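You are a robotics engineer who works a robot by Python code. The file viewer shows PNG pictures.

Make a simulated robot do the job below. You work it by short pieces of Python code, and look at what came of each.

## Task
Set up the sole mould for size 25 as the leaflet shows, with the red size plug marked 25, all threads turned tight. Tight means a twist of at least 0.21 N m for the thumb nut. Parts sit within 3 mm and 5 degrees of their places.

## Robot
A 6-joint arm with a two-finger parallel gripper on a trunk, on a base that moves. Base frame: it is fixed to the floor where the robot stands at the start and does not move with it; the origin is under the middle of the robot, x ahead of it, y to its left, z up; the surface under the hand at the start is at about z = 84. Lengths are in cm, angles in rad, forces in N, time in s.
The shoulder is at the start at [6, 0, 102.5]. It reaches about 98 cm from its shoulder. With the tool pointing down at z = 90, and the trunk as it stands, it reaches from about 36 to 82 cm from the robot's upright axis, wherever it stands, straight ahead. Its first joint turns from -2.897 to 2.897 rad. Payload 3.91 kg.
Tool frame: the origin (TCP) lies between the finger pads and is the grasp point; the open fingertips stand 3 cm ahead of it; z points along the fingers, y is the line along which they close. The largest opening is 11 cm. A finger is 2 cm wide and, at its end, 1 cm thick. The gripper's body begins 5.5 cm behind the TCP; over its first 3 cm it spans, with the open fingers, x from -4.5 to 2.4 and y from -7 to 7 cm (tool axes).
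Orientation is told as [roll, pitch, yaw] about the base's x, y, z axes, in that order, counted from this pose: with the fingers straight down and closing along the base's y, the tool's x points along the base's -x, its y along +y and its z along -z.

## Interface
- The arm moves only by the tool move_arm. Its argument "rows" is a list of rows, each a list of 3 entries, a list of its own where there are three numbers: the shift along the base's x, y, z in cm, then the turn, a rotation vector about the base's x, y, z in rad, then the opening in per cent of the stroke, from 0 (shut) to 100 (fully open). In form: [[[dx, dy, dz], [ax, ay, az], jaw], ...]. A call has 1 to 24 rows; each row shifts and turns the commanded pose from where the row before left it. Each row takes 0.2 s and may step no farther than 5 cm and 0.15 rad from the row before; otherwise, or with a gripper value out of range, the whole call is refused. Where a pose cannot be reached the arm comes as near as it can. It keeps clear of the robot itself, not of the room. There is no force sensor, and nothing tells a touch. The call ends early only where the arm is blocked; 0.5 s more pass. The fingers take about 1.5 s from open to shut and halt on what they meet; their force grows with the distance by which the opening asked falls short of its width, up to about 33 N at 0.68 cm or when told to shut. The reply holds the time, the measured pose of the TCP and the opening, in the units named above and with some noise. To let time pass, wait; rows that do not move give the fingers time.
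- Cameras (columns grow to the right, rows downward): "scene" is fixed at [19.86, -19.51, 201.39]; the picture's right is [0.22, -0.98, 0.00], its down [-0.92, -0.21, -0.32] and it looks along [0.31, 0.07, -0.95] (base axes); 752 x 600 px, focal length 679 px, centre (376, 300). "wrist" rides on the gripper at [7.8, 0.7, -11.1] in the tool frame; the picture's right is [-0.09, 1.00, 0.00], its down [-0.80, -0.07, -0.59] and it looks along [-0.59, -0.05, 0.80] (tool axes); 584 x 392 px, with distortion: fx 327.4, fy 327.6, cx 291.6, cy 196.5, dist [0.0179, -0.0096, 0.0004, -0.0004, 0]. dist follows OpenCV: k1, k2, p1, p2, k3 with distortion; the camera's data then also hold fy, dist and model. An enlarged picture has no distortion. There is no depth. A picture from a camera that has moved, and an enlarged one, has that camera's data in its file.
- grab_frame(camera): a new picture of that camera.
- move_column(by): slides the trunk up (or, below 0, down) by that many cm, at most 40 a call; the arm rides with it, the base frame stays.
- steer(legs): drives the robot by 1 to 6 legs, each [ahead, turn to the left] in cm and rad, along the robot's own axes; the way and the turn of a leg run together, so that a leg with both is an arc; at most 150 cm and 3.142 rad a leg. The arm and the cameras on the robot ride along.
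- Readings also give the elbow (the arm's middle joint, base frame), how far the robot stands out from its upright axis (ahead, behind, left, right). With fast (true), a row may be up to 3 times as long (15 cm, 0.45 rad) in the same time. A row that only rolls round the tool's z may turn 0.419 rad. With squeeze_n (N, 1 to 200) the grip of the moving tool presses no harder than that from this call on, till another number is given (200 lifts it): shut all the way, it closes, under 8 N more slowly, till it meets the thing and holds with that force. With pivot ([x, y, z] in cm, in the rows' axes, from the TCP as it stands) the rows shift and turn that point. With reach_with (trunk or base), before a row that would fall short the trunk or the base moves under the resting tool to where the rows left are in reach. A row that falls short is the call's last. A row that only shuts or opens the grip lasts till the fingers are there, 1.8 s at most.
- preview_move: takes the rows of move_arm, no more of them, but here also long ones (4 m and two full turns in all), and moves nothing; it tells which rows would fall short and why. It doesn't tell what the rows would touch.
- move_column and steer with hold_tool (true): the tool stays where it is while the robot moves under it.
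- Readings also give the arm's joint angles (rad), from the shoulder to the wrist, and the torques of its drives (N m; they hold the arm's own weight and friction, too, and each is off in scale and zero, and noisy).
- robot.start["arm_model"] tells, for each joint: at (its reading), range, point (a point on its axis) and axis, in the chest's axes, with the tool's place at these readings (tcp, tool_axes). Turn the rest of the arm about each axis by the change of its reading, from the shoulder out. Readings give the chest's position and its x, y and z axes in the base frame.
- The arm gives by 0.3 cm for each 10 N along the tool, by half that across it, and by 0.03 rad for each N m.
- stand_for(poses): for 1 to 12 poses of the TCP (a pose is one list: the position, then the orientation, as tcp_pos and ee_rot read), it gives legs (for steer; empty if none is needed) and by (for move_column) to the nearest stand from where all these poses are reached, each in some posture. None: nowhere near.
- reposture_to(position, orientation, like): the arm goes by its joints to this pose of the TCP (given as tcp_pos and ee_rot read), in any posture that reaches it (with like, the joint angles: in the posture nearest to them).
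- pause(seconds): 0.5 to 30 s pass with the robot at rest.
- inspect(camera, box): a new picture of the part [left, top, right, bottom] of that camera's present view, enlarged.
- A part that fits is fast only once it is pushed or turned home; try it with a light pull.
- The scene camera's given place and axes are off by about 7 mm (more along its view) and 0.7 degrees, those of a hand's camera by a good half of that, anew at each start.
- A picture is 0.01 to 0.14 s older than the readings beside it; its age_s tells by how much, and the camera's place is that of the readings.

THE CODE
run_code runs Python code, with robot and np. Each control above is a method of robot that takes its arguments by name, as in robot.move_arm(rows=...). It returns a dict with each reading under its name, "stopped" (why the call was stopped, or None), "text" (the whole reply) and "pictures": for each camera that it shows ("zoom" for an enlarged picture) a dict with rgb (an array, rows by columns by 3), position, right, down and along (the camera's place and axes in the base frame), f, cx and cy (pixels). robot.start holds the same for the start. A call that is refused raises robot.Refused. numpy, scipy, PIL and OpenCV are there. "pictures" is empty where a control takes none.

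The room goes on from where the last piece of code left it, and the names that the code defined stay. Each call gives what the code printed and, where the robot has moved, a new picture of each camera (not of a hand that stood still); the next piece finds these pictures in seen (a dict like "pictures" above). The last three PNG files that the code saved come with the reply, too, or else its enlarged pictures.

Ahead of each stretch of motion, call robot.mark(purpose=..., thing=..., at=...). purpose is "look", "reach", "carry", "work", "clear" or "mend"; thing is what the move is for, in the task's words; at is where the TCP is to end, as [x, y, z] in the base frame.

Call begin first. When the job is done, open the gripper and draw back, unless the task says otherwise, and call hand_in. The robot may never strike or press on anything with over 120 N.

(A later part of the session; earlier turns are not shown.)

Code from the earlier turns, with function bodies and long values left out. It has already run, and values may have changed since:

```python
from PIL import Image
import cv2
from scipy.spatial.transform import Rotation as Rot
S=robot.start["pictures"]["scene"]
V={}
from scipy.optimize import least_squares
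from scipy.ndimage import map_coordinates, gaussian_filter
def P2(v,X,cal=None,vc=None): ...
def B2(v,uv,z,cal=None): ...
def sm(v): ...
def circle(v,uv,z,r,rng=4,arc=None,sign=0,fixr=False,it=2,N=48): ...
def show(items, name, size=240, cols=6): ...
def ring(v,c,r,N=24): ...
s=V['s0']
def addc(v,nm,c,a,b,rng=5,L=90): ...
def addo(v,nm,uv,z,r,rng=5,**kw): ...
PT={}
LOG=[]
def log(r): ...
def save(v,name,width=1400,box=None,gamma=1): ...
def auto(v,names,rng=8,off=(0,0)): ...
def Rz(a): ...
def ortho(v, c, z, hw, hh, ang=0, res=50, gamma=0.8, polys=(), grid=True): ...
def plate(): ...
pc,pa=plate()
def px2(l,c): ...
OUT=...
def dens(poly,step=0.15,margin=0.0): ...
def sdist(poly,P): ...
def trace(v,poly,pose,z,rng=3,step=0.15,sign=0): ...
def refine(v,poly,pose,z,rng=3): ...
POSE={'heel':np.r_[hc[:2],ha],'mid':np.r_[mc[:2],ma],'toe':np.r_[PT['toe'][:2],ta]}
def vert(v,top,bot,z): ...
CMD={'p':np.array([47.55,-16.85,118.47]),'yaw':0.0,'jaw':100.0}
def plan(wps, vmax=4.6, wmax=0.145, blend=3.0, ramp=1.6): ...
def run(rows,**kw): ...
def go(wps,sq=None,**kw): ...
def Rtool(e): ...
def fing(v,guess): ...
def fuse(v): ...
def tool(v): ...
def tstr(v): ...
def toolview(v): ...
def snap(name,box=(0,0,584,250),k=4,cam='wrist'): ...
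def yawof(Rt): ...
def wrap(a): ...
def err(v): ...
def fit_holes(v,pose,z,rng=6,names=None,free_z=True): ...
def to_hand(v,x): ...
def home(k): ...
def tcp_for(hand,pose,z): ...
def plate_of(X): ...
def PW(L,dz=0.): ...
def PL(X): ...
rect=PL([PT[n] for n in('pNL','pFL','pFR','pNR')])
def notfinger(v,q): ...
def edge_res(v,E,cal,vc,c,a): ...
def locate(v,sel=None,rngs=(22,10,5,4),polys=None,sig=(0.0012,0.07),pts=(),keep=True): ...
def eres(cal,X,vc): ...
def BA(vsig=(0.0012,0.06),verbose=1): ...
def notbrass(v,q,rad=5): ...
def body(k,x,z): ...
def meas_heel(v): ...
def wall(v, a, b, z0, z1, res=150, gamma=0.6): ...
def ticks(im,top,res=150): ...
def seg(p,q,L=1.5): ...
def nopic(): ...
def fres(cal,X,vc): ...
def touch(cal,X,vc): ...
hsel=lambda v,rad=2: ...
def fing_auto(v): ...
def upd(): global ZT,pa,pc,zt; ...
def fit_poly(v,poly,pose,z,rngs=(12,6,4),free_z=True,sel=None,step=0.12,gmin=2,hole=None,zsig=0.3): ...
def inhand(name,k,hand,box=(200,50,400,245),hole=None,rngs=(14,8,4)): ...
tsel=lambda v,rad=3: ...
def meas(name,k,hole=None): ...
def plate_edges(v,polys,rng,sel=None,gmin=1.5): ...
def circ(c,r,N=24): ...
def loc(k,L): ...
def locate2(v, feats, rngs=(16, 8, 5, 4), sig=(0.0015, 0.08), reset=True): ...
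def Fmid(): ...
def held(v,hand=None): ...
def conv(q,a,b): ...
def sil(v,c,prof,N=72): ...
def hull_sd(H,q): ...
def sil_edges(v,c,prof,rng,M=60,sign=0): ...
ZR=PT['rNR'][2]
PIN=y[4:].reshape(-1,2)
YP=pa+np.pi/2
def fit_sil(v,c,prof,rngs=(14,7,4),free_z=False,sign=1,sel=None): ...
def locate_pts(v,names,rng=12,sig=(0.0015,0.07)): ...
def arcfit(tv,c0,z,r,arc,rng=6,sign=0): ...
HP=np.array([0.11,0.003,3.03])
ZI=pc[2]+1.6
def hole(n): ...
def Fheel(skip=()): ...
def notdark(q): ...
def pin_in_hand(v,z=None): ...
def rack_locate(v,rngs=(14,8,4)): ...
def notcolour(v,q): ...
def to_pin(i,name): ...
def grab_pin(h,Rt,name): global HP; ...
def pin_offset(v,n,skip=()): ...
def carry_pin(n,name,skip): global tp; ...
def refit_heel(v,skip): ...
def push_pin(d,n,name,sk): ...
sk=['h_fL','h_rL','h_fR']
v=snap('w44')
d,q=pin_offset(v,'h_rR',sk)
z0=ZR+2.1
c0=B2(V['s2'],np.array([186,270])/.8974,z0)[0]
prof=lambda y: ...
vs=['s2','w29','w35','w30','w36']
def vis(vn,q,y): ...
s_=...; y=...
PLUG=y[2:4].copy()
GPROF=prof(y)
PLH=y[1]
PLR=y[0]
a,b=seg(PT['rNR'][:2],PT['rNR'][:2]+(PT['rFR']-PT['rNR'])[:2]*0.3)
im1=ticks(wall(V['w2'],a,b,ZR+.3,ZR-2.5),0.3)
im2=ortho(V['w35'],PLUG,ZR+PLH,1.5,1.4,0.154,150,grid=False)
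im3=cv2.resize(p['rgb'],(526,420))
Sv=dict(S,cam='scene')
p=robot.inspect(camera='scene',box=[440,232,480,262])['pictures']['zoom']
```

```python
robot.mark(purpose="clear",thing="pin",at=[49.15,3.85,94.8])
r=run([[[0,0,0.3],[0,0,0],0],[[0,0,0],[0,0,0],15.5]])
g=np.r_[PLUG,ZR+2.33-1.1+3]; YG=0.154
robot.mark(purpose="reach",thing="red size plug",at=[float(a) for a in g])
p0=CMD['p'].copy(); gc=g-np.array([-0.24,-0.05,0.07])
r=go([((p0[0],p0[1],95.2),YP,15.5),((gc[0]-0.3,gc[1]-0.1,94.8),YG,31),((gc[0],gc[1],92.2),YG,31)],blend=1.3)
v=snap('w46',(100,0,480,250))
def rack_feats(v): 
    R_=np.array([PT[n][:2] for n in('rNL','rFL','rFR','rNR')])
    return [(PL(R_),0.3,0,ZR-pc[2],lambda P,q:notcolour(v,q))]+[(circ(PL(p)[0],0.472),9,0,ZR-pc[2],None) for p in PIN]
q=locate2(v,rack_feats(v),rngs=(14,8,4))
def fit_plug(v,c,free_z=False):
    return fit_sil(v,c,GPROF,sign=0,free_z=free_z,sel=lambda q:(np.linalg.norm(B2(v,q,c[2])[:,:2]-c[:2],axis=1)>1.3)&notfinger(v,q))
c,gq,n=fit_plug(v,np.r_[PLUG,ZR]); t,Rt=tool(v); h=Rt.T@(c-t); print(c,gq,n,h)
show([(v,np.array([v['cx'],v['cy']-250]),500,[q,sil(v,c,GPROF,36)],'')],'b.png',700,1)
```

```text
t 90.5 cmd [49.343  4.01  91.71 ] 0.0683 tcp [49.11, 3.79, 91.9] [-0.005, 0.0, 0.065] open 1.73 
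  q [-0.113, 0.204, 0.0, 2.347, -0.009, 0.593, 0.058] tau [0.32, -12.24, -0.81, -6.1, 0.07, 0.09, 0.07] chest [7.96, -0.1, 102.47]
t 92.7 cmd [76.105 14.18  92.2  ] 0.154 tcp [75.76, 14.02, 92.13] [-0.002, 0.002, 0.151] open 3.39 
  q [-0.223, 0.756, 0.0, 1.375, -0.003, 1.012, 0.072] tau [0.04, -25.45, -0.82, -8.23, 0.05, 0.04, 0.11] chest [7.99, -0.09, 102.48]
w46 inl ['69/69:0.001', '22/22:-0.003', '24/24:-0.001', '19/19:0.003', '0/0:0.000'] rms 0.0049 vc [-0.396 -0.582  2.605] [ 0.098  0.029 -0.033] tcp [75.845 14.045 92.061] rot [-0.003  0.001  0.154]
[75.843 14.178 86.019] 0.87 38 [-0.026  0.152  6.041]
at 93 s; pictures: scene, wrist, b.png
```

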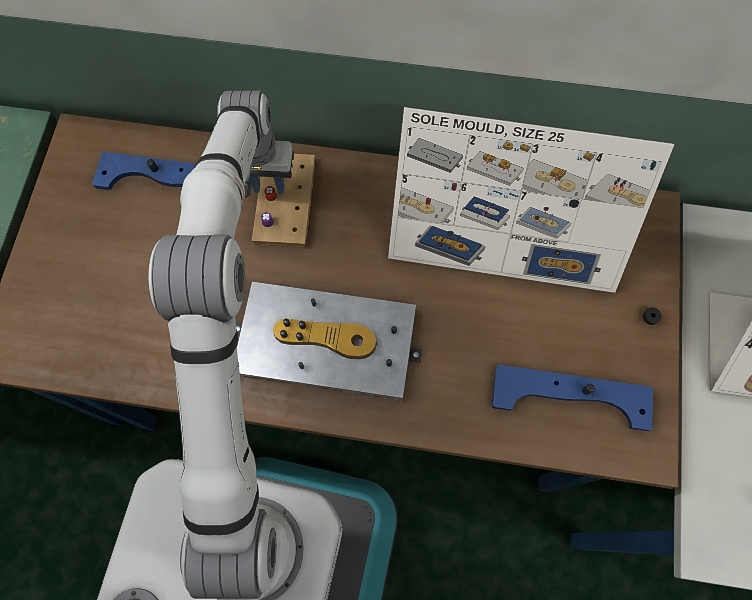

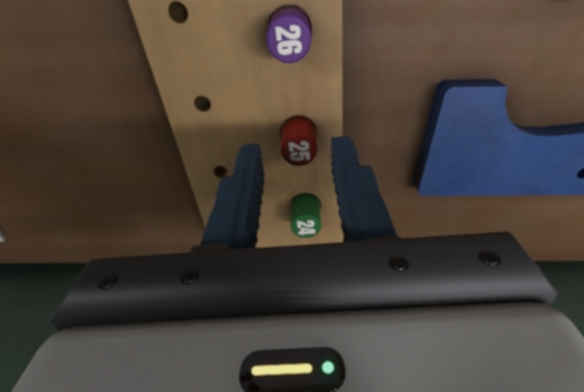

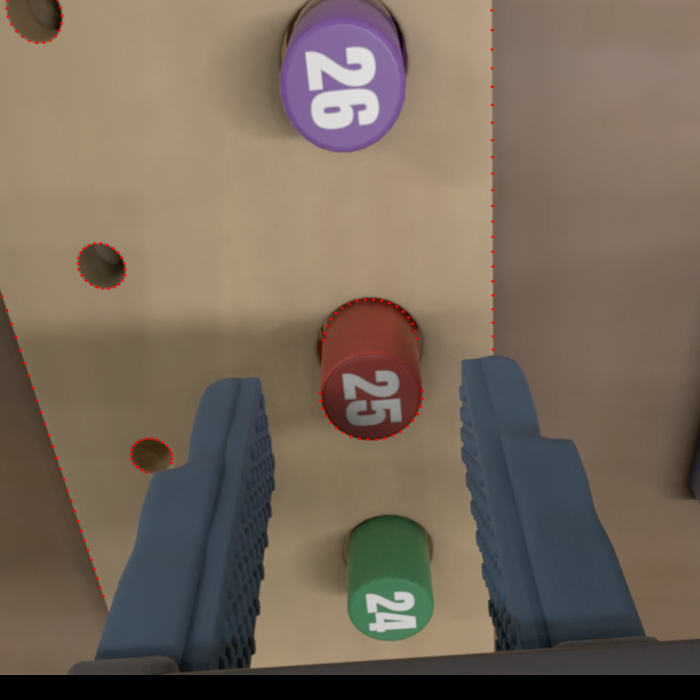

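```python
d=Rt@(h-[0,0,4.2])
r=go([(CMD['p']+d*[1,1,0.4],YG,29),(CMD['p']+d,YG,27)],vmax=1.5,blend=0.3)
r=run([[[0,0,0],[0,0,0],0]])
va=snap('w47',(100,0,480,250)); q=locate2(va,rack_feats(va),rngs=(14,8,4)); t,Rt=tool(va); zr_t=t[2]-ZR; print('rack plane in tool',zr_t)
for vn in('w29','w35'): locate2(V[vn],rack_feats(V[vn])[:1]+rack_feats(V[vn])[1:{'w29':2,'w35':3}[vn]],rngs=(14,8,4))
vs=['s2','w29','w35','w46']; y=np.r_[PLR,PLH,PLUG]
for rng in(7,4,3):
    Q=[sil_edges(V[vn],np.r_[y[2:4],ZR],prof(y),rng*(0.5 if vn=='s2' else 1),M=90) for vn in vs]; Q=[q[vis(vn,q,y)] for vn,q in zip(vs,Q)]
    f=lambda y:np.concatenate([hull_sd(sil(V[vn],np.r_[y[2:4],ZR],prof(y)),q) for vn,q in zip(vs,Q)])
    s_=least_squares(f,y,loss='cauchy',f_scale=1,jac=lambda x:np.array([(f(x+e*3e-3)-f(x-e*3e-3))/6e-3 for e in np.eye(len(x))]).T); y=s_.x
print(y,np.median(np.abs(s_.fun))); PLUG=y[2:4].copy(); GPROF=prof(y); PLH=y[1]; PLR=y[0]
r=go([(CMD['p']+[0,0,2.4],YG,0)],vmax=1.2)
v=snap('w48',(240,90,350,200),k=5)
tv=toolview(v); c1,g1=arcfit(tv,(0,0),zr_t-PLH,PLR-0.08,(np.pi-1.0,np.pi+1.0),rng=14); c2,g2=arcfit(tv,c1,zr_t+1.4,PLR-0.03,(-1,1),rng=10); print(c1,g1,c2,g2)
show([(v,P2(tv,[0,0,3.5])[0],260,[ring(tv,c1,PLR-0.08,36),ring(tv,c2,PLR-0.03,36)],'')],'b.png',700,1)
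```

```text
t 93.7 cmd [76.107 14.328 90.358] 0.154 tcp [75.88, 14.18, 90.21] [-0.002, 0.0, 0.151] open 3.02 
  q [-0.225, 0.778, 0.0, 1.384, -0.003, 0.979, 0.073] tau [0.3, -25.74, -0.82, -8.34, 0.02, 0.04, 0.06] chest [7.99, -0.1, 102.48]
t 94.2 cmd [76.107 14.328 90.358] 0.154 tcp [75.88, 14.19, 90.38] [-0.002, 0.0, 0.151] open 1.83 
  q [-0.225, 0.777, 0.0, 1.384, -0.003, 0.981, 0.073] tau [-0.17, -24.08, -0.81, -8.41, -0.02, 0.04, 0.13] chest [7.96, -0.1, 102.48]
w47 inl ['75/75:0.001', '24/24:-0.002', '24/24:-0.002', '24/24:0.000', '6/6:-0.001'] rms 0.0054 vc [-0.797 -0.821  4.1  ] [-0.005 -0.015  0.018] tcp [75.854 14.171 90.409] rot [-0.004 -0.002  0.154]
rack plane in tool 4.389509665749301
w29 inl ['77/77:-0.000', '24/24:-0.000'] rms 0.0024 vc [ 0.3   -0.213 -1.113] [-0.021  0.087  0.105] tcp [74.593  8.897 91.479] rot [-0.004  0.006  0.063]
w35 inl ['89/89:-0.000', '0/0:0.000', '24/24:-0.001'] rms 0.0024 vc [ 0.761  0.554 -0.497] [-0.036 -0.004 -0.049] tcp [78.878  9.421 91.481] rot [-0.003  0.002  0.063]
[ 0.984  2.209 75.936 14.185] 0.24983832973077824
t 95.3 cmd [76.107 14.328 92.758] 0.154 tcp [75.89, 14.08, 92.9] [-0.002, 0.0, 0.151] open 1.83 
  q [-0.225, 0.747, 0.0, 1.368, -0.002, 1.026, 0.073] tau [0.01, -24.58, -0.73, -8.77, 0.01, 0.2, 0.12] chest [7.99, -0.09, 102.47]
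[-0.142  0.004  2.181] 0.8333333333333334 [-0.116  0.004  5.79 ] 0.6458333333333334
at 95 s; pictures: scene, wrist, b.png
```

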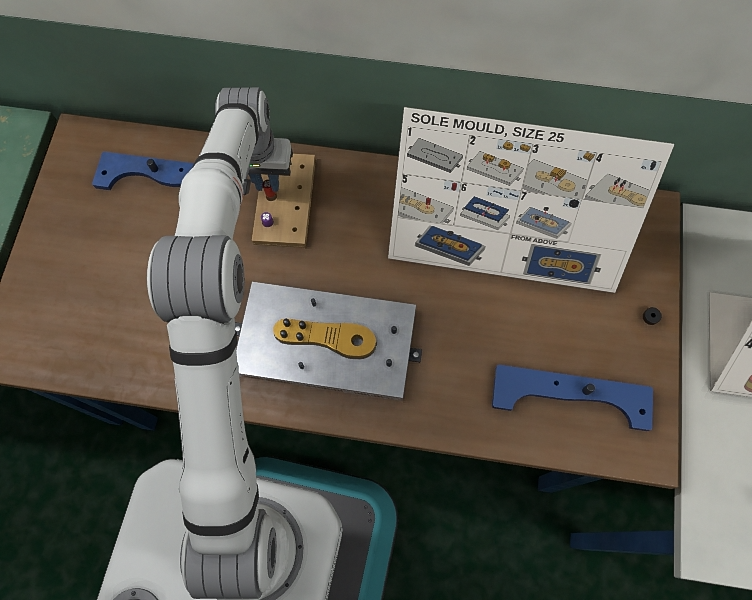

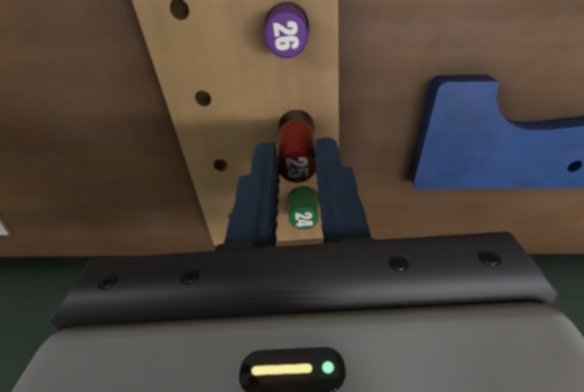

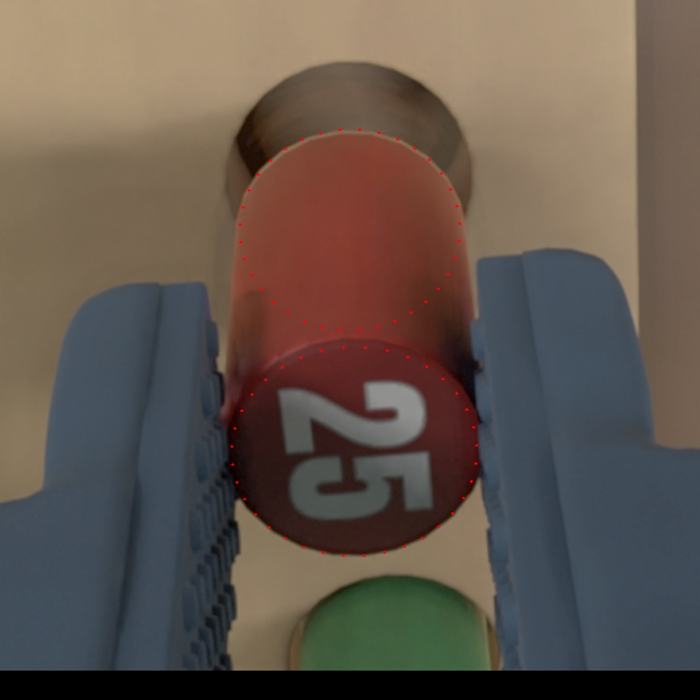

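```python
HG=np.array([-0.095,0.004,5.75])  # plug's bottom centre in the tool frame
YG2=pa
def toehole(): return np.r_[POSE['toe'][:2],ZI]
tp=toehole()-[0,0,2.4]-Rtool([0,0,YG2])@HG; print(tp)
robot.mark(purpose="carry",thing="red size plug",at=[float(a) for a in tp])
c=tp-np.array([-0.25,-0.05,0.05]); p0=CMD['p'].copy()
r=go([((p0[0],p0[1],97.0),YG-0.1,0),((c[0],c[1],97.0),YG2+0.04,0),((c[0],c[1],c[2]+2.4+0.4),YG2,0)],vmax=3.8,wmax=0.135,blend=1.5,ramp=2.2)
v=snap('w49'); save(v,'a.png',1164)
```

```text
[50.881 -8.545 91.964]
t 98.7 cmd [51.131 -8.495 94.714] -1.5025 tcp [50.76, -8.57, 94.68] [-0.004, -0.002, -1.503] open 1.83 
  q [0.229, 0.188, 0.0, 2.253, -0.003, 0.702, 1.278] tau [-0.3, -13.3, -0.79, -7.26, -0.06, 0.07, 0.13] chest [7.98, -0.09, 102.48]
a.png scale 0.49978531558608846
at 99 s; pictures: scene, wrist, a.png
```

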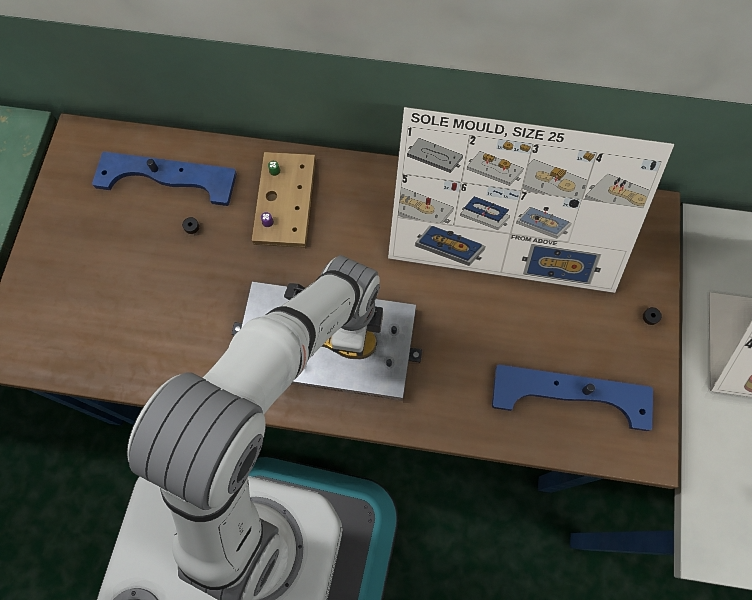

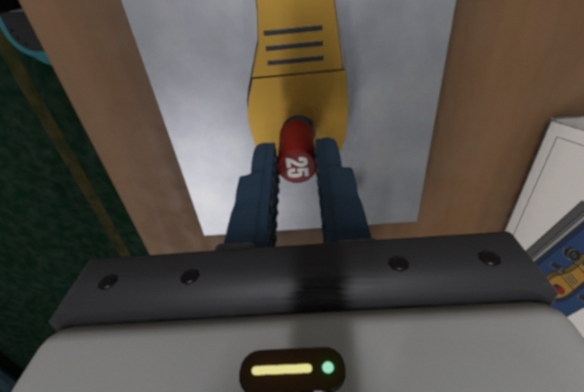

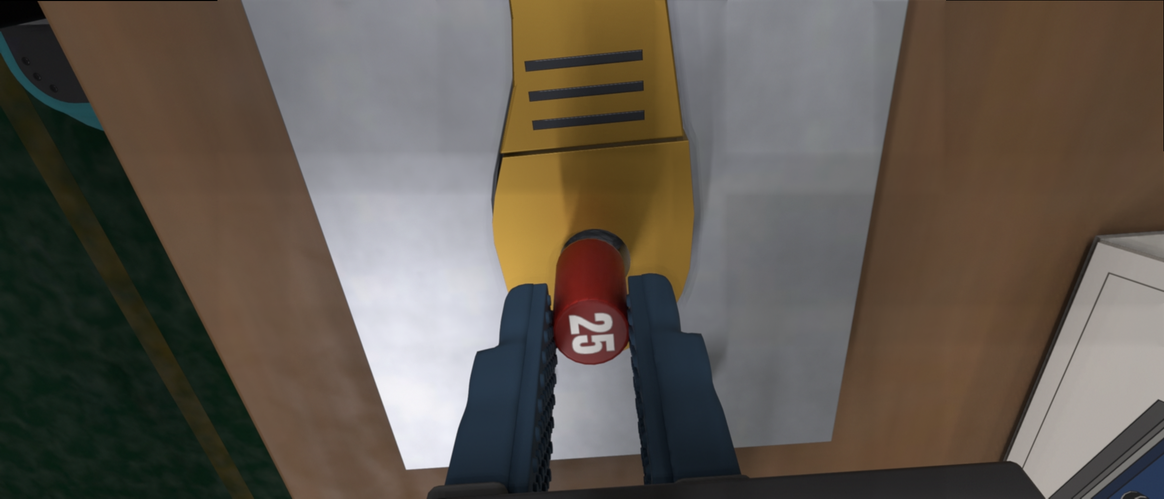

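```python
def plug_offset(v):
    tv=toolview(v); H=sil(tv,HG,[(1.0,0),(1.0,-3.6)]); free=lambda P,q:hull_sd(H,q)>4
    F=[(rect,0.5,0,0,None),(circ(loc('toe',[0,0])[0],1.04,60),9,1,1.6,free),(loc('toe',OUT['toe']),0.15,0,1.6,lambda P,q:(P[:,0]>2.9)&(P[:,0]<6.5))]
    q=locate2(v,F,rngs=(12,7,5,4)); t,Rt=tool(v); d=toehole()-(t+Rt@HG); print('hole - plug',d)
    c2,g2=arcfit(tv,HG,HG[2],PLR-0.03,(-1,1),rng=5); print(c2,g2)
    show([(v,np.array([1180,560]),200,[q,ring(tv,HG,0.96,36)],'')],'b.png',600,1); return d
d=plug_offset(V['w49'])
r=go([(CMD['p']+[d[0]*0.85,d[1]*0.85,d[2]+0.12],YG2,0)],vmax=0.5)
v=snap('w50'); d=plug_offset(v)
```

```text
w49 inl ['79/79:-0.001', '27/27:-0.001', '43/44:0.006'] rms 0.0054 vc [-0.523 -0.376  0.055] [ 0.009 -0.001 -0.056] tcp [50.759 -8.577 94.669] rot [-0.004 -0.003 -1.503]
hole - plug [ 0.143  0.051 -0.305]
[-0.111 -0.022  5.75 ] 0.8125
t 99.6 cmd [51.253 -8.452 94.529] -1.5025 tcp [51.06, -8.52, 94.65] [-0.003, -0.002, -1.503] open 1.83 
  q [0.227, 0.194, 0.0, 2.248, -0.003, 0.702, 1.278] tau [-0.07, -12.67, -0.8, -7.06, 0.04, 0.08, 0.09] chest [7.96, -0.1, 102.47]
w50 inl ['80/80:-0.001', '27/27:-0.001', '44/45:0.006'] rms 0.0055 vc [-0.206 -0.848  1.091] [-0.057 -0.023 -0.003] tcp [50.981 -8.547 94.646] rot [-0.003 -0.003 -1.503]
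hole - plug [-0.087  0.021 -0.282]
[-0.101  0.002  5.75 ] 0.8333333333333334
at 100 s; pictures: scene, wrist, b.png
```

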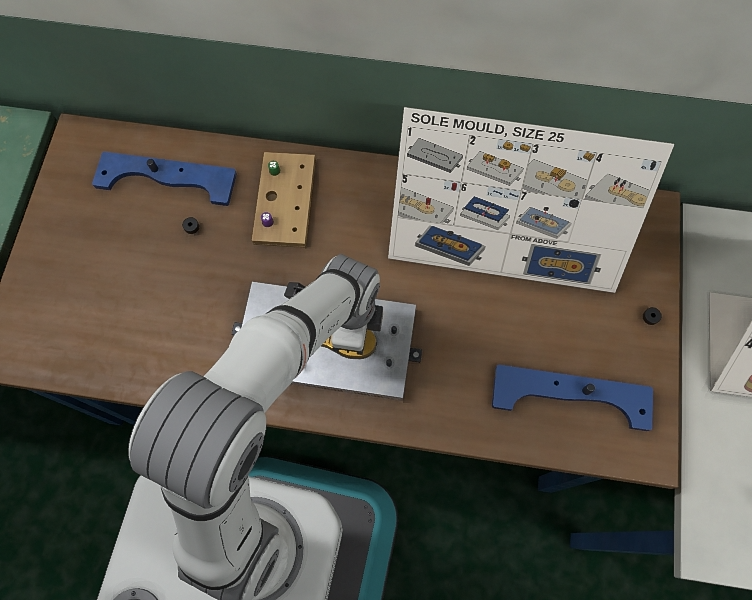

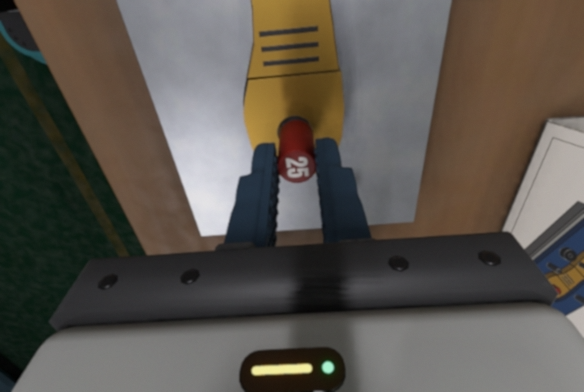

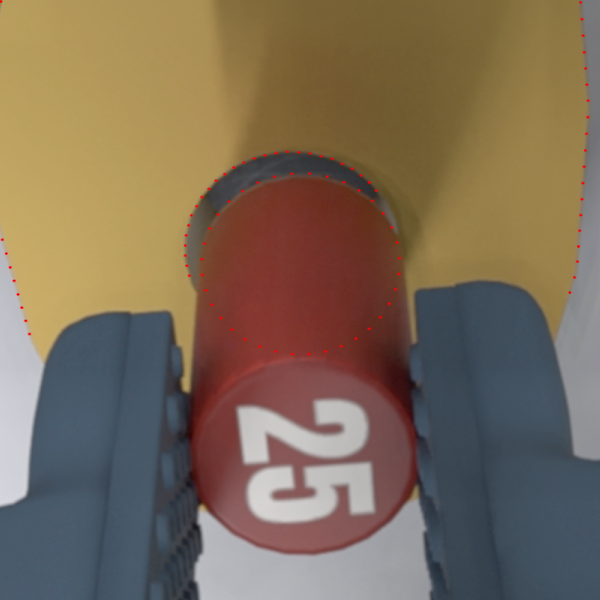

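```python
r=go([(CMD['p']+[-0.04,0.02,-0.2],YG2,0)],vmax=0.5)
v=snap('w51'); d=plug_offset(v)
if np.hypot(*d[:2])<0.06:
    robot.mark(purpose="work",thing="red size plug",at=[float(a) for a in tp])
    zseat=CMD['p'][2]+d[2]-2.4
    r=go([((CMD['p'][0]+d[0]*0.6,CMD['p'][1]+d[1]*0.6,CMD['p'][2]-0.6),YG2,0)],vmax=0.3)
    v=snap('w52'); d=plug_offset(v)
```

```text
t 100.3 cmd [51.213 -8.432 94.329] -1.5025 tcp [50.92, -8.46, 94.45] [-0.003, -0.002, -1.503] open 1.83 
  q [0.225, 0.195, 0.0, 2.253, -0.003, 0.693, 1.279] tau [-0.21, -13.15, -0.85, -6.81, -0.04, 0.01, 0.14] chest [7.95, -0.09, 102.47]
w51 inl ['80/80:-0.001', '0/0:0.000', '44/45:0.007'] rms 0.0046 vc [ 0.049 -1.255  0.552] [ 0.018 -0.025 -0.016] tcp [50.897 -8.498 94.423] rot [-0.002 -0.002 -1.503]
hole - plug [-0.004 -0.034 -0.059]
[-0.023 -0.001  5.75 ] 0.7083333333333334
t 101.5 cmd [51.211 -8.452 93.729] -1.5025 tcp [51.01, -8.44, 93.87] [-0.003, -0.002, -1.503] open 1.83 
  q [0.225, 0.209, 0.0, 2.257, -0.003, 0.677, 1.279] tau [0.01, -12.45, -0.93, -6.72, -0.01, -0.03, 0.12] chest [7.96, -0.1, 102.47]
w52 inl ['81/81:-0.001', '3/3:0.006', '44/45:0.008'] rms 0.0054 vc [-0.175 -0.947  0.177] [-0.075 -0.054 -0.083] tcp [50.93  -8.501 93.845] rot [-0.003 -0.002 -1.502]
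hole - plug [-0.035 -0.032  0.519]
[-0.078  0.037  5.75 ] 0.5416666666666666
at 102 s; pictures: scene, wrist, b.png
```

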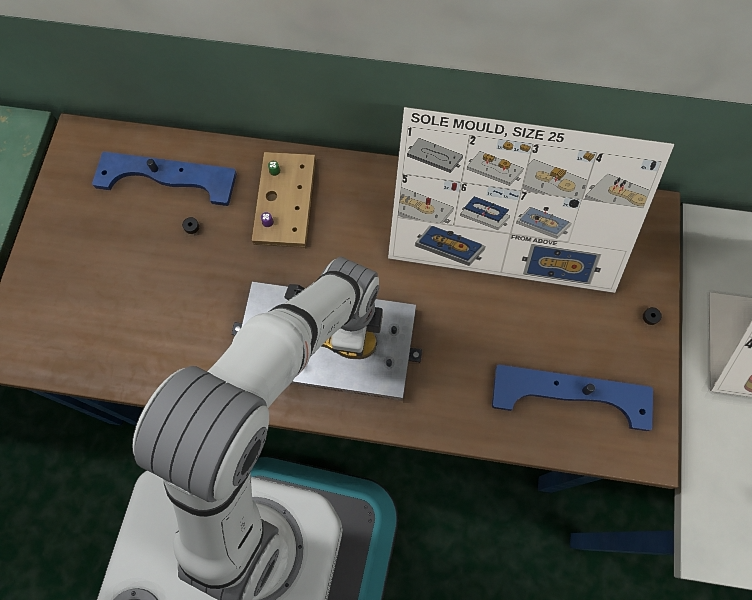

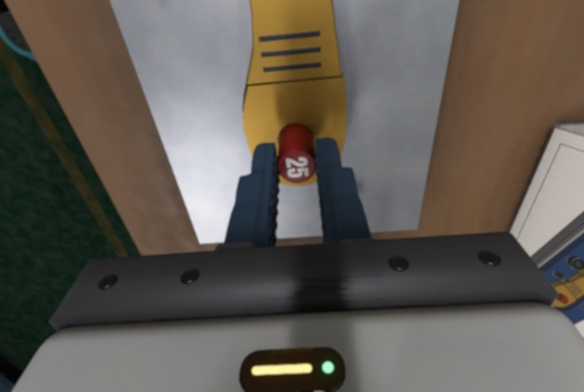

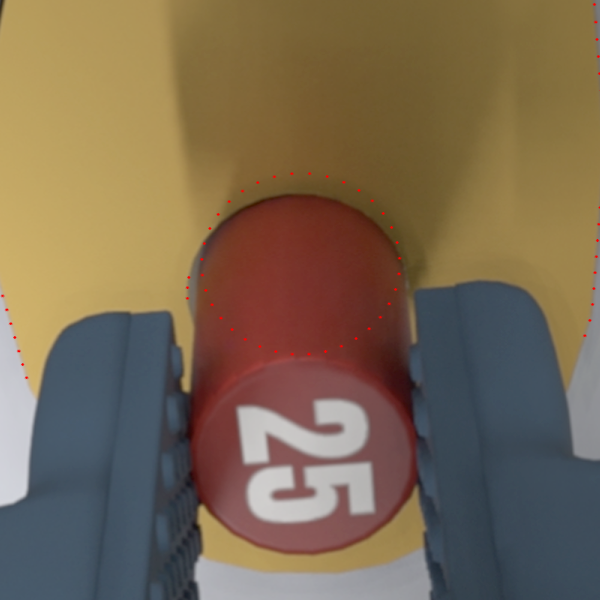

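```python
r=go([(CMD['p']+[-0.04,-0.02,-(2.4-d[2])-0.4],YG2,0)],vmax=0.55)
v=snap('w53'); d=plug_offset(v)
tv=toolview(v); print(arcfit(tv,(0,0),zr_t-PLH,PLR-0.08,(np.pi-1.0,np.pi+1.0),rng=14))
```

```text
t 103.0 cmd [51.171 -8.472 91.448] -1.5025 tcp [50.87, -8.63, 92.02] [0.004, -0.002, -1.503] open 1.83 
  q [0.227, 0.246, 0.0, 2.276, -0.002, 0.618, 1.276] tau [0.53, -7.03, -0.79, -2.65, -0.13, 0.13, 0.09] chest [7.91, -0.08, 102.5]
w53 inl ['57/57:-0.001', '0/0:0.000', '44/45:0.007'] rms 0.0052 vc [0.324 0.181 0.266] [ 0.001 -0.003  0.   ] tcp [50.88 -8.53 92.  ] rot [ 0.003 -0.002 -1.502]
hole - plug [-0.015 -0.006  2.364]
[-0.043  0.104  5.75 ] 0.5416666666666666
(array([ 0.212, -0.162,  2.181]), 0.3541666666666667)
at 103 s; pictures: scene, wrist, b.png
```

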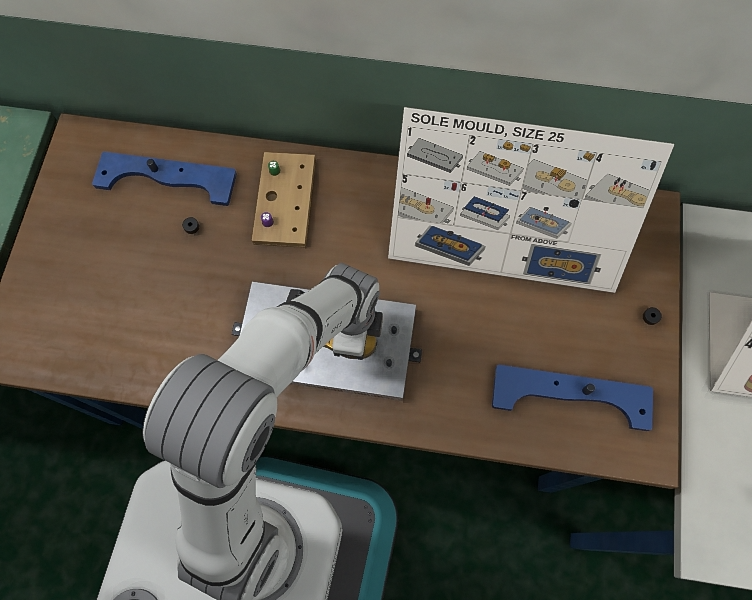

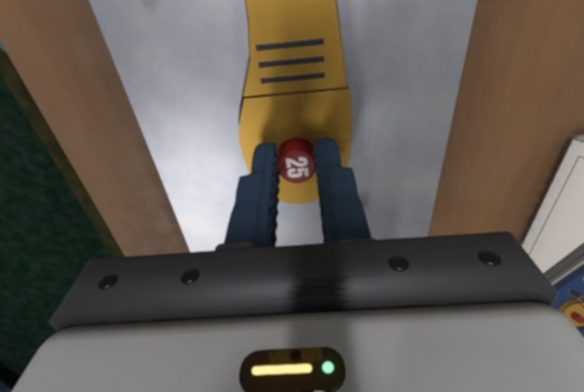

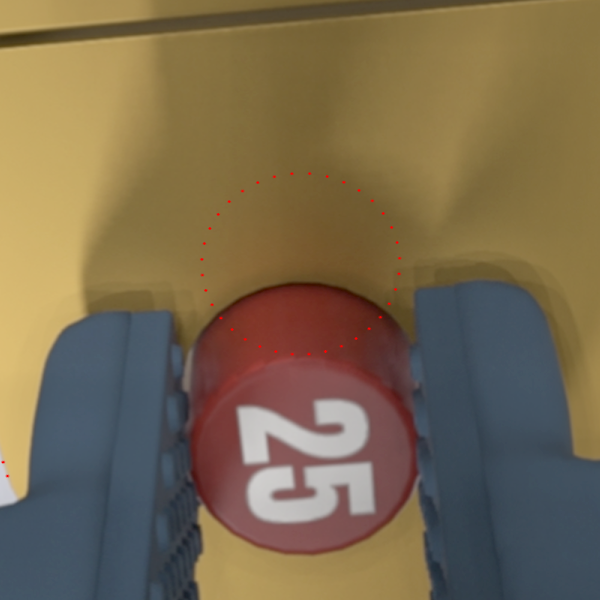

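```python
def fit_multi(vs,y,cen,prof,rngs=(8,4,3),sel=None,sign=1):
    for rng in rngs:
        Q=[sil_edges(V[vn],cen(y),prof(y),rng*(0.6 if V[vn]['cam']=='scene' else 1),M=70,sign=sign) for vn in vs]
        Q=[q[notfinger2(V[vn],q)] for vn,q in zip(vs,Q)]
        f=lambda y:np.concatenate([hull_sd(sil(V[vn],cen(y),prof(y)),q) for vn,q in zip(vs,Q) if len(q)])
        s_=least_squares(f,y,loss='cauchy',f_scale=1,jac=lambda x:np.array([(f(x+e*3e-3)-f(x-e*3e-3))/6e-3 for e in np.eye(len(x))]).T); y=s_.x
    return y,np.median(np.abs(s_.fun)),[len(q) for q in Q]
def notfinger2(v,q):
    if v['cam']=='scene' or len(q)==0: return np.ones(len(q),bool)
    im=sm(v); out=np.ones(len(q),bool)
    for i in range(len(q)):
        pt=im[max(0,int(q[i,1])-6):int(q[i,1])+7,max(0,int(q[i,0])-6):int(q[i,0])+7].reshape(-1,3); out[i]=((pt[:,2]-pt[:,0])/(pt[:,2]+5)<0.3).all()
    return out
POST={}; its=[]
pprof=lambda y:[(y[2],0),(y[2],y[3]-y[5]),(y[4],y[3])]
for n,l,r0,h0,vs in [('studN',(-3.07,-5.8),.4,2.2,['s4','w0','w4','w37','w43','w21','w8']),('studF',(-3.07,5.8),.4,2.2,['s4','w1','w2','w8','w9']),('dowN',(11.76,-3),.5,1.75,['s4','w0','w1','w37','w17']),('dowF',(11.76,3),.5,1.75,['s4','w0','w1','w37','w17','w26'])]:
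    y,e,ns=fit_multi(vs,np.r_[l,r0,h0,r0-.1,0.15 if 'stud' in n else .3],lambda y:PW(y[:2])[0],pprof,rngs=(12,6,3)); print(n,y,round(e,2),ns); POST[n]=y
    its+=[(V[vn],sil(V[vn],PW(y[:2])[0],pprof(y)).mean(0),50 if V[vn]['cam']=='scene' or vn in('w0','w1') else 100,[sil(V[vn],PW(y[:2])[0],pprof(y),24)],vn) for vn in vs[:4]]
show(its,'a.png',180,8)
ZB=PT['bR_s'][2]; print('blue top',ZB-ZT)
def bpose(k):
    d=(PT[k+'_d']-PT[k+'_s'])[:2]; return d
print(np.linalg.norm(bpose('bR')),np.linalg.norm(bpose('bL')),np.linalg.norm(POST['studF'][:2]-POST['dowF'][:2]),np.linalg.norm(POST['studN'][:2]-POST['dowN'][:2]))
BP={}
for k,sn,dn in(('bR','studF','dowF'),('bL','studN','dowN')):
    d=bpose(k); e=POST[dn][:2]-POST[sn][:2]; a=np.arctan2(d[1],d[0])-np.arctan2(e[1],e[0])
    BP[k]=np.r_[(PT[k+'_d']+PT[k+'_s'])[:2]/2-Rz(a)@(POST[dn][:2]+POST[sn][:2])/2,a]; print(k,BP[k])
a=ortho(s,BP['bR'][:2]+Rz(BP['bR'][2])@[0,4],ZB,15,5,BP['bR'][2],50); b=ortho(s,BP['bL'][:2]+Rz(BP['bL'][2])@[0,-4],ZB,15,5,BP['bL'][2],50)
Image.fromarray(np.vstack([a,b])).save('b.png')
```

```text
studN [-3.004 -5.786  0.388  2.548  0.282  0.248] 0.38 [70, 70, 70, 70, 70, 70, 41]
studF [-2.982  5.796  0.386  2.228  0.299 -0.146] 0.64 [70, 70, 69, 63, 70]
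dowN [11.781 -2.995  0.487  1.896  0.438  0.299] 0.28 [70, 70, 70, 61, 33]
dowF [11.778  2.996  0.487  1.983  0.356  0.31 ] 0.24 [70, 70, 70, 70, 61, 70]
blue top 1.3952204355065163
15.059881281300587 15.030687730752966 15.02309227233376 15.046086515395181
bR [ 46.137 -47.218  -1.502]
bL [71.976 35.643  1.64 ]
at 103 s; pictures: a.png, b.png
```

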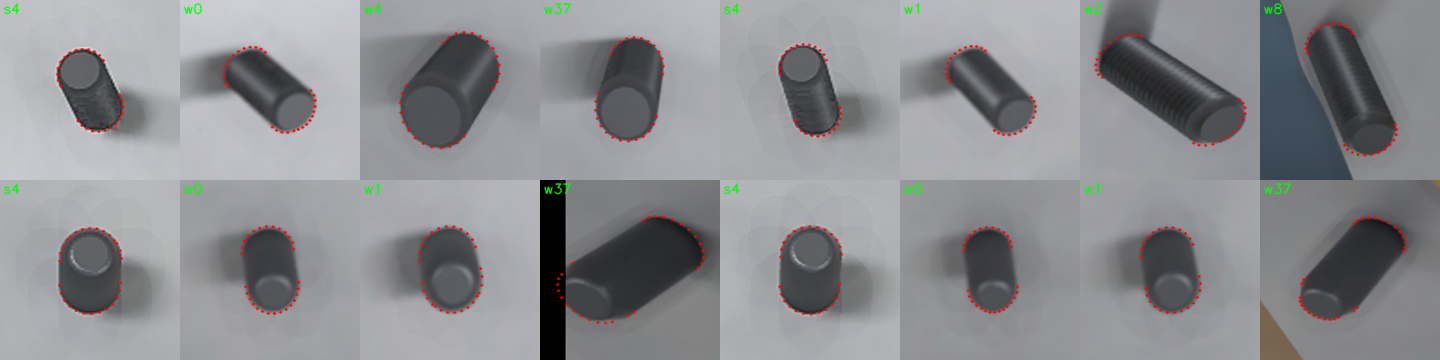

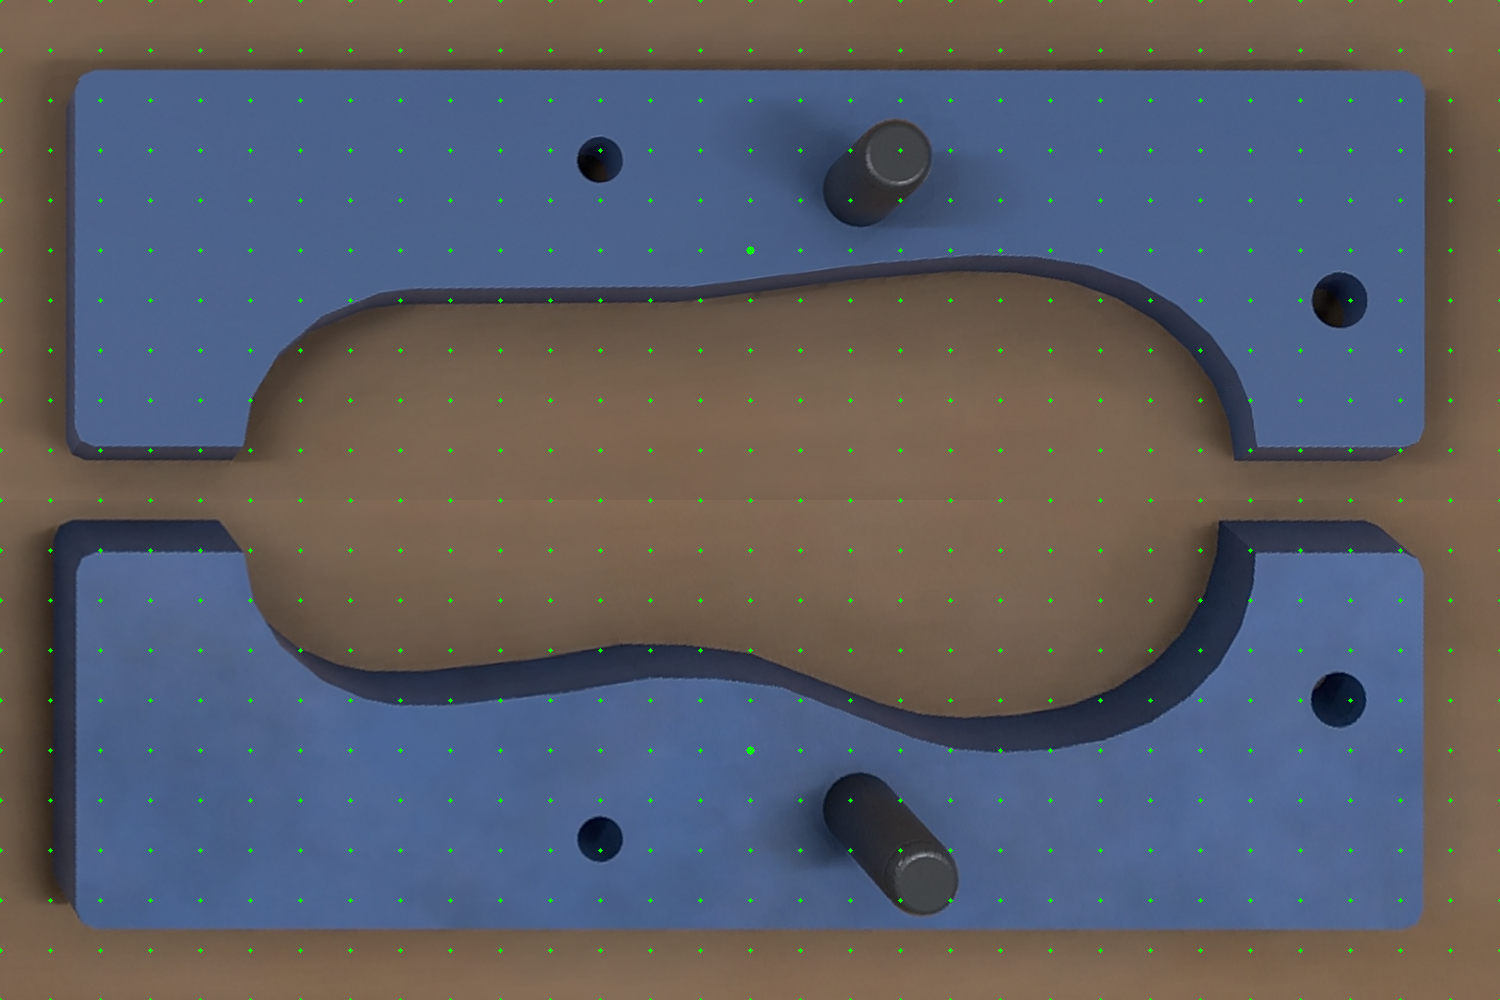

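```python
def px3(l,c,o): l=np.array(l,float); return np.c_[(l[:,0]+.5-c[0])/50,(c[1]-l[:,1]-.5)/50+o]
OUT['bR']=px3([(75,92),(80,77),(96,70),(1404,71),(1419,77),(1425,92),(1424,427),(1418,441),(1404,447),(1257,447),(1251,405),(1237,370),(1213,337),(1183,309),(1140,283),(1090,266),(1035,257),(980,255),(850,268),(690,286),(415,289),(375,295),(320,320),(280,355),(250,403),(244,446),(96,446),(81,440),(75,425)],(750,250),4)
OUT['bL']=px3([(76,573),(82,558),(96,552),(245,552),(250,597),(268,628),(290,657),(325,681),(365,698),(400,705),(445,705),(550,694),(650,679),(695,678),(785,689),(900,732),(950,746),(1005,752),(1055,749),(1105,740),(1150,722),(1185,698),(1218,668),(1242,627),(1253,590),(1256,552),(1403,552),(1418,558),(1424,573),(1423,908),(1417,923),(1403,929),(96,928),(81,922),(75,907)],(750,750),-4)
ZB=ZT+1.4
for k in('bR','bL'): OUT[k]=refine(s,OUT[k],BP[k],ZB,rng=2.5); print(k,OUT[k].min(0),OUT[k].max(0))
BH={'bR':[(-3.0,5.8,.45),(11.78,3.0,.55)],'bL':[(-3.0,-5.8,.45),(11.78,-3.0,.55)]}
kprof=lambda y:[(y[2],0),(y[2],y[3]-0.12),(y[2]-0.12,y[3])]
y,e,ns=fit_multi(['s0','w0','w1'],np.r_[2.2,5.2,.7,2.6],lambda y:np.r_[BP['bR'][:2]+Rz(BP['bR'][2])@y[:2],ZB],kprof,sign=0); print(y,e,ns); KN=y
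y,e,ns=fit_multi(['s0'],np.r_[2.2,-5.2,.7,KN[3]],lambda y:np.r_[BP['bL'][:2]+Rz(BP['bL'][2])@y[:2],ZB],kprof,sign=0); print(y,e,ns)
KL={'bR':KN[:2].copy(),'bL':y[:2].copy()}; KPROF=kprof(KN)
for k in OUT:
    if k in('bR','bL'):
        m=cv2.moments((OUT[k]).astype(np.float32)); print(k,'area',m['m00'],'com',m['m10']/m['m00'],m['m01']/m['m00'])
robot.mark(purpose="clear",thing="red size plug",at=[50.9,-8.5,95.0])
r=run([[[0,0,0.45],[0,0,0],0],[[0,0,0],[0,0,0],26]])
g=np.r_[BP['bL'][:2]+Rz(BP['bL'][2])@KL['bL'],ZB+0.3+3]; YB=BP['bL'][2]-np.pi/2; print(g,YB)
robot.mark(purpose="reach",thing="near blue ring half",at=[float(a) for a in g])
p0=CMD['p'].copy(); gc=g-np.array([-0.24,-0.08,0.03])
rows=plan([((p0[0],p0[1],95.5),YG2+0.03,26),((gc[0]-0.3,gc[1]-0.3,95),YB-0.03,28),((gc[0],gc[1],91.8),YB,28)],blend=1.5); print(robot.preview_move(rows=rows)['text'])
r=run(rows)
v=snap('w54'); save(v,'b.png',1164)
```

```text
bR [-13.505   0.051] [13.496  7.601]
bL [-13.483  -7.589] [13.47  -0.037]
[2.193 5.2   0.738 2.662] 0.15123868642876914 [70, 0, 0]
[ 2.195 -5.187  0.737  2.702] 0.08664927483279428 [70]
bR area 139.7881440716024 com -0.14684206425789187 4.794589394536288
bL area 142.93513062388166 com -0.25099085916904035 -4.738696619374223
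t 103.9 cmd [51.171 -8.472 91.898] -1.5025 tcp [50.87, -8.48, 91.89] [0.004, -0.002, -1.503] open 2.88 
  q [0.227, 0.244, 0.0, 2.279, -0.002, 0.614, 1.276] tau [0.03, -13.57, -0.83, -6.31, -0.05, 0.09, 0.14] chest [7.94, -0.1, 102.47]
[76.998 38.193 88.714] 0.06956569454979267
every row is in reach
t 107.3 cmd [77.238 38.273 91.8  ] 0.0696 tcp [76.9, 38.39, 91.87] [-0.002, -0.002, 0.066] open 3.05 
  q [-0.546, 1.077, 0.0, 0.75, -0.003, 1.312, 0.48] tau [0.28, -29.88, -0.79, -8.86, 0.06, 0.0, 0.14] chest [7.97, -0.1, 102.47]
b.png scale 0.49978531558608846
at 107 s; pictures: scene, wrist, b.png
```

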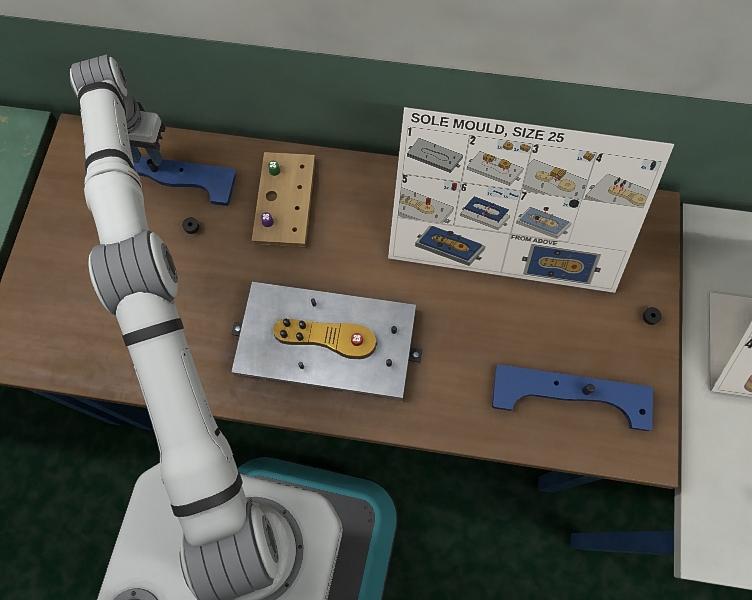

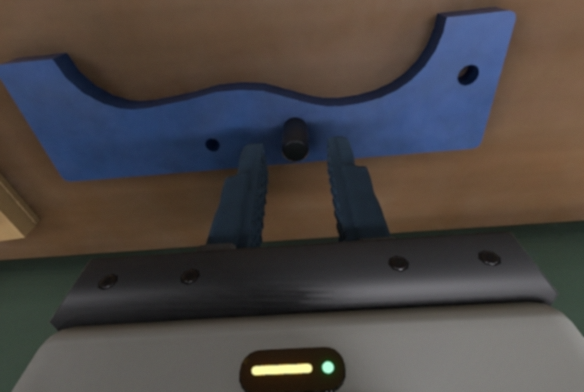

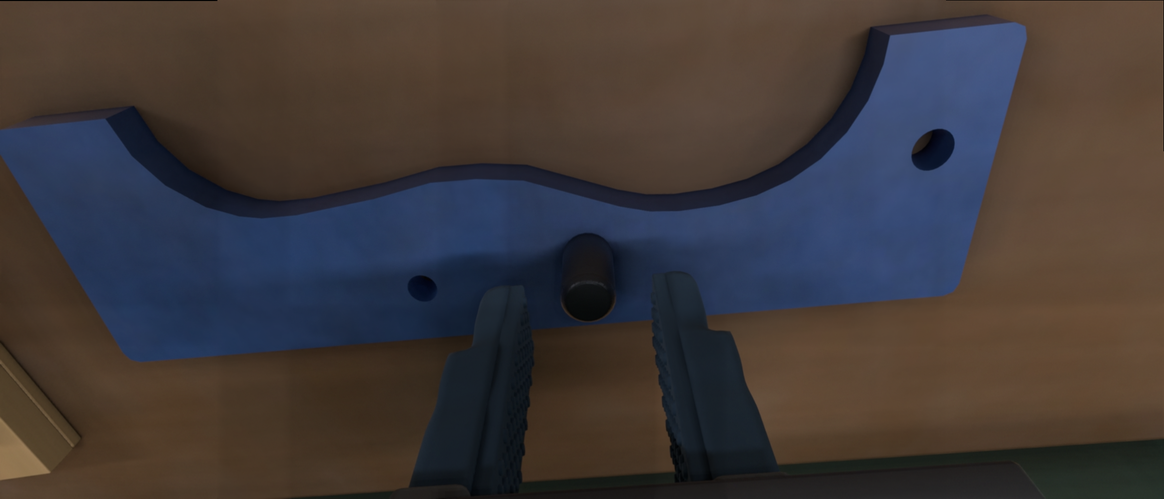

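```python
def finger_mask(v,q,margin=8,extra=()):
    tv=toolview(v); op=LOG[v['log']]['opening']; ok=np.ones(len(q),bool)
    for sg in(-1,1):
        for y1,z0,z1 in((1.25,3.05,0.8),(2.0,1.0,-5.5)):
            X=np.array([[x,sg*(op/2+y),z] for x in(-1.1,1.1) for y in(-0.05,y1+0.1) for z in(z0,z1)]); H=cv2.convexHull(P2(tv,X).astype(np.float32))[:,0].astype(float); ok&=hull_sd(H,q)>margin
    for H in extra: ok&=hull_sd(H,q)>margin
    ok&=((q[:,1]-v['cy'])/v['f']<(246-196.5)/327.4-0.062*(q[:,0]-v['cx'])/v['f']-0.015)
    ok&=(q[:,0]>12)&(q[:,1]>12)&(q[:,0]<v['rgb'].shape[1]-12)&(q[:,1]<v['rgb'].shape[0]-12)
    return ok
def fit6(v,k,R,t,rngs=(20,10,5,4),tiltsig=0.05):
    # pose of the half's top face (origin under the knob) in the tool frame
    tv=toolview(v); Ps,Ns=zip(*([dens(OUT[k],0.3)]+[dens(circ(h[:2],h[2],32),9) for h in BH[k]])); P=np.vstack(Ps)-KL[k]; N=np.vstack(Ns)
    P3=np.c_[P,0*P[:,0]]; N3=np.c_[N,0*P[:,0]]; T3=np.c_[-N[:,1],N[:,0],0*P[:,0]]
    for rng in rngs:
        p=P2(tv,P3@R.T+t); tt=P2(tv,(P3+.01*T3)@R.T+t)-p; tt/=np.linalg.norm(tt,axis=1)[:,None]; n=np.c_[-tt[:,1],tt[:,0]]; n*=np.sign(((P2(tv,(P3+.01*N3)@R.T+t)-p)*n).sum(1))[:,None]
        ok=finger_mask(v,p,10,[sil(tv,t,[(0.8,0),(0.8,-2.7)])]); idx=np.where(ok)[0]
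        im=sm(v); E=[]
        for i in idx:
            s_=np.arange(-rng-1,rng+1.01,0.25); qq=p[i]+s_[:,None]*n[i]; pr=0
            for w_ in(-1,0,1):
                q2=qq+w_*tt[i]; pr=pr+np.stack([map_coordinates(im[...,c],[q2[:,1],q2[:,0]],order=1,mode='nearest') for c in range(3)],1)
            b=pr[:,2]-0.8*pr[:,0]; g=(b[:-8]-b[8:])*(1 if i<len(Ps[0]) else -1); j=int(np.argmax(g)); lo=hi=j
            while lo>0 and g[lo-1]>0.7*g[j]: lo-=1
            while hi<len(g)-1 and g[hi+1]>0.7*g[j]: hi+=1
            w_=g[lo:hi+1]-0.7*g[j]+1e-9; E.append((p[i]+n[i]*(s_[4:-4][lo:hi+1]@w_/w_.sum()),g[j]))
        q=np.array([e[0] for e in E]); gg=np.array([e[1] for e in E]); idx=idx[gg>6]; q=q[gg>6]
        f=lambda x:np.r_[((P2(tv,P3[idx]@(Rot.from_rotvec(x[:3]).as_matrix()@R).T+t+x[3:])-q)*n[idx]).sum(1),x[:2]/tiltsig]
        s2=least_squares(f,np.zeros(6),loss='cauchy',f_scale=0.8+rng/6,x_scale=[.01]*3+[.1]*3); R=Rot.from_rotvec(s2.x[:3]).as_matrix()@R; t=t+s2.x[3:]
    e=s2.fun[:-2]; print(v['name'],'fit6 t',t,'normal',R[:,2],'u',R[:,0],'n',len(e),'inl',(np.abs(e)<1.5).mean().round(2),'med',np.median(np.abs(e)).round(2))
    return R,t,P2(tv,P3[idx]@R.T+t)
def R3(a): return Rot.from_rotvec([0,0,a]).as_matrix()
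t,Rt=tool(v); Rb=Rt.T@R3(BP['bL'][2]); tb=Rt.T@(np.r_[g[:2],ZB]-t)
Rb,tb,q=fit6(v,'bL',Rb,tb); print(tstr(v),'world',t+Rt@tb,(Rt@Rb)[:,2])
d=Rt@(tb-[0,0,3.3]); print(d)
assert np.abs(d[:2]).max()<0.5 and -3.4<d[2]<-2.9
r=go([(CMD['p']+d*[1,1,0.3],YB,26),(CMD['p']+d,YB,24)],vmax=1.5,blend=0.3)
r=run([[[0,0,0],[0,0,0],0]])
va=snap('w55'); Rb,tb,q=fit6(va,'bL',Rb,np.array([0,0,3.3]))
r=go([(CMD['p']+[0,0,1.6],YB,0)],vmax=0.8)
v=snap('w56'); Rb,tb,q=fit6(v,'bL',Rb,tb,rngs=(30,15,8,4,4))
im=(255*(v['rgb']/255.)**0.7).astype(np.uint8).copy()
for a,b in q: cv2.circle(im,(int(a),int(b)),3,(255,0,0),-1)
Image.fromarray(im).resize((1164,499),Image.LANCZOS).save('b.png')
```

```text
w54 fit6 t [-0.031 -0.057  6.469] normal [-0.004 -0.    -1.   ] u [ 0.003  1.    -0.001] n 256 inl 0.98 med 0.17
tcp [76.917 38.364 91.898] rot [-0.002 -0.003  0.065] world [76.972 38.296 85.429] [0.    0.002 1.   ]
[ 0.045 -0.061 -3.169]
t 108.3 cmd [77.283 38.213 88.631] 0.0696 tcp [77.05, 38.12, 88.81] [-0.002, -0.002, 0.066] open 2.68 
  q [-0.545, 1.101, 0.0, 0.787, -0.002, 1.253, 0.48] tau [0.3, -30.13, -0.78, -8.81, 0.03, 0.01, 0.06] chest [7.98, -0.09, 102.48]
t 109.1 cmd [77.283 38.213 88.631] 0.0696 tcp [76.94, 38.11, 88.71] [-0.002, -0.002, 0.066] open 1.46 
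  q [-0.545, 1.098, 0.0, 0.794, -0.002, 1.248, 0.48] tau [0.59, -29.33, -0.76, -9.33, -0.03, 0.41, 0.04] chest [7.98, -0.09, 102.47]
w55 fit6 t [-0.116  0.007  3.297] normal [-0.003  0.    -1.   ] u [0.003 1.    0.   ] n 235 inl 0.98 med 0.17
t 110.4 cmd [77.283 38.213 90.231] 0.0696 tcp [77.0, 38.23, 90.22] [0.001, 0.0, 0.068] open 1.46 
  q [-0.545, 1.086, 0.0, 0.778, 0.002, 1.276, 0.478] tau [0.03, -34.31, -0.76, -10.85, -0.13, 0.1, 0.12] chest [7.83, 0.09, 102.42]
w56 fit6 t [-0.117  0.007  3.299] normal [-0.003  0.    -1.   ] u [0.002 1.    0.   ] n 234 inl 0.98 med 0.19
at 110 s; pictures: scene, wrist, b.png
```

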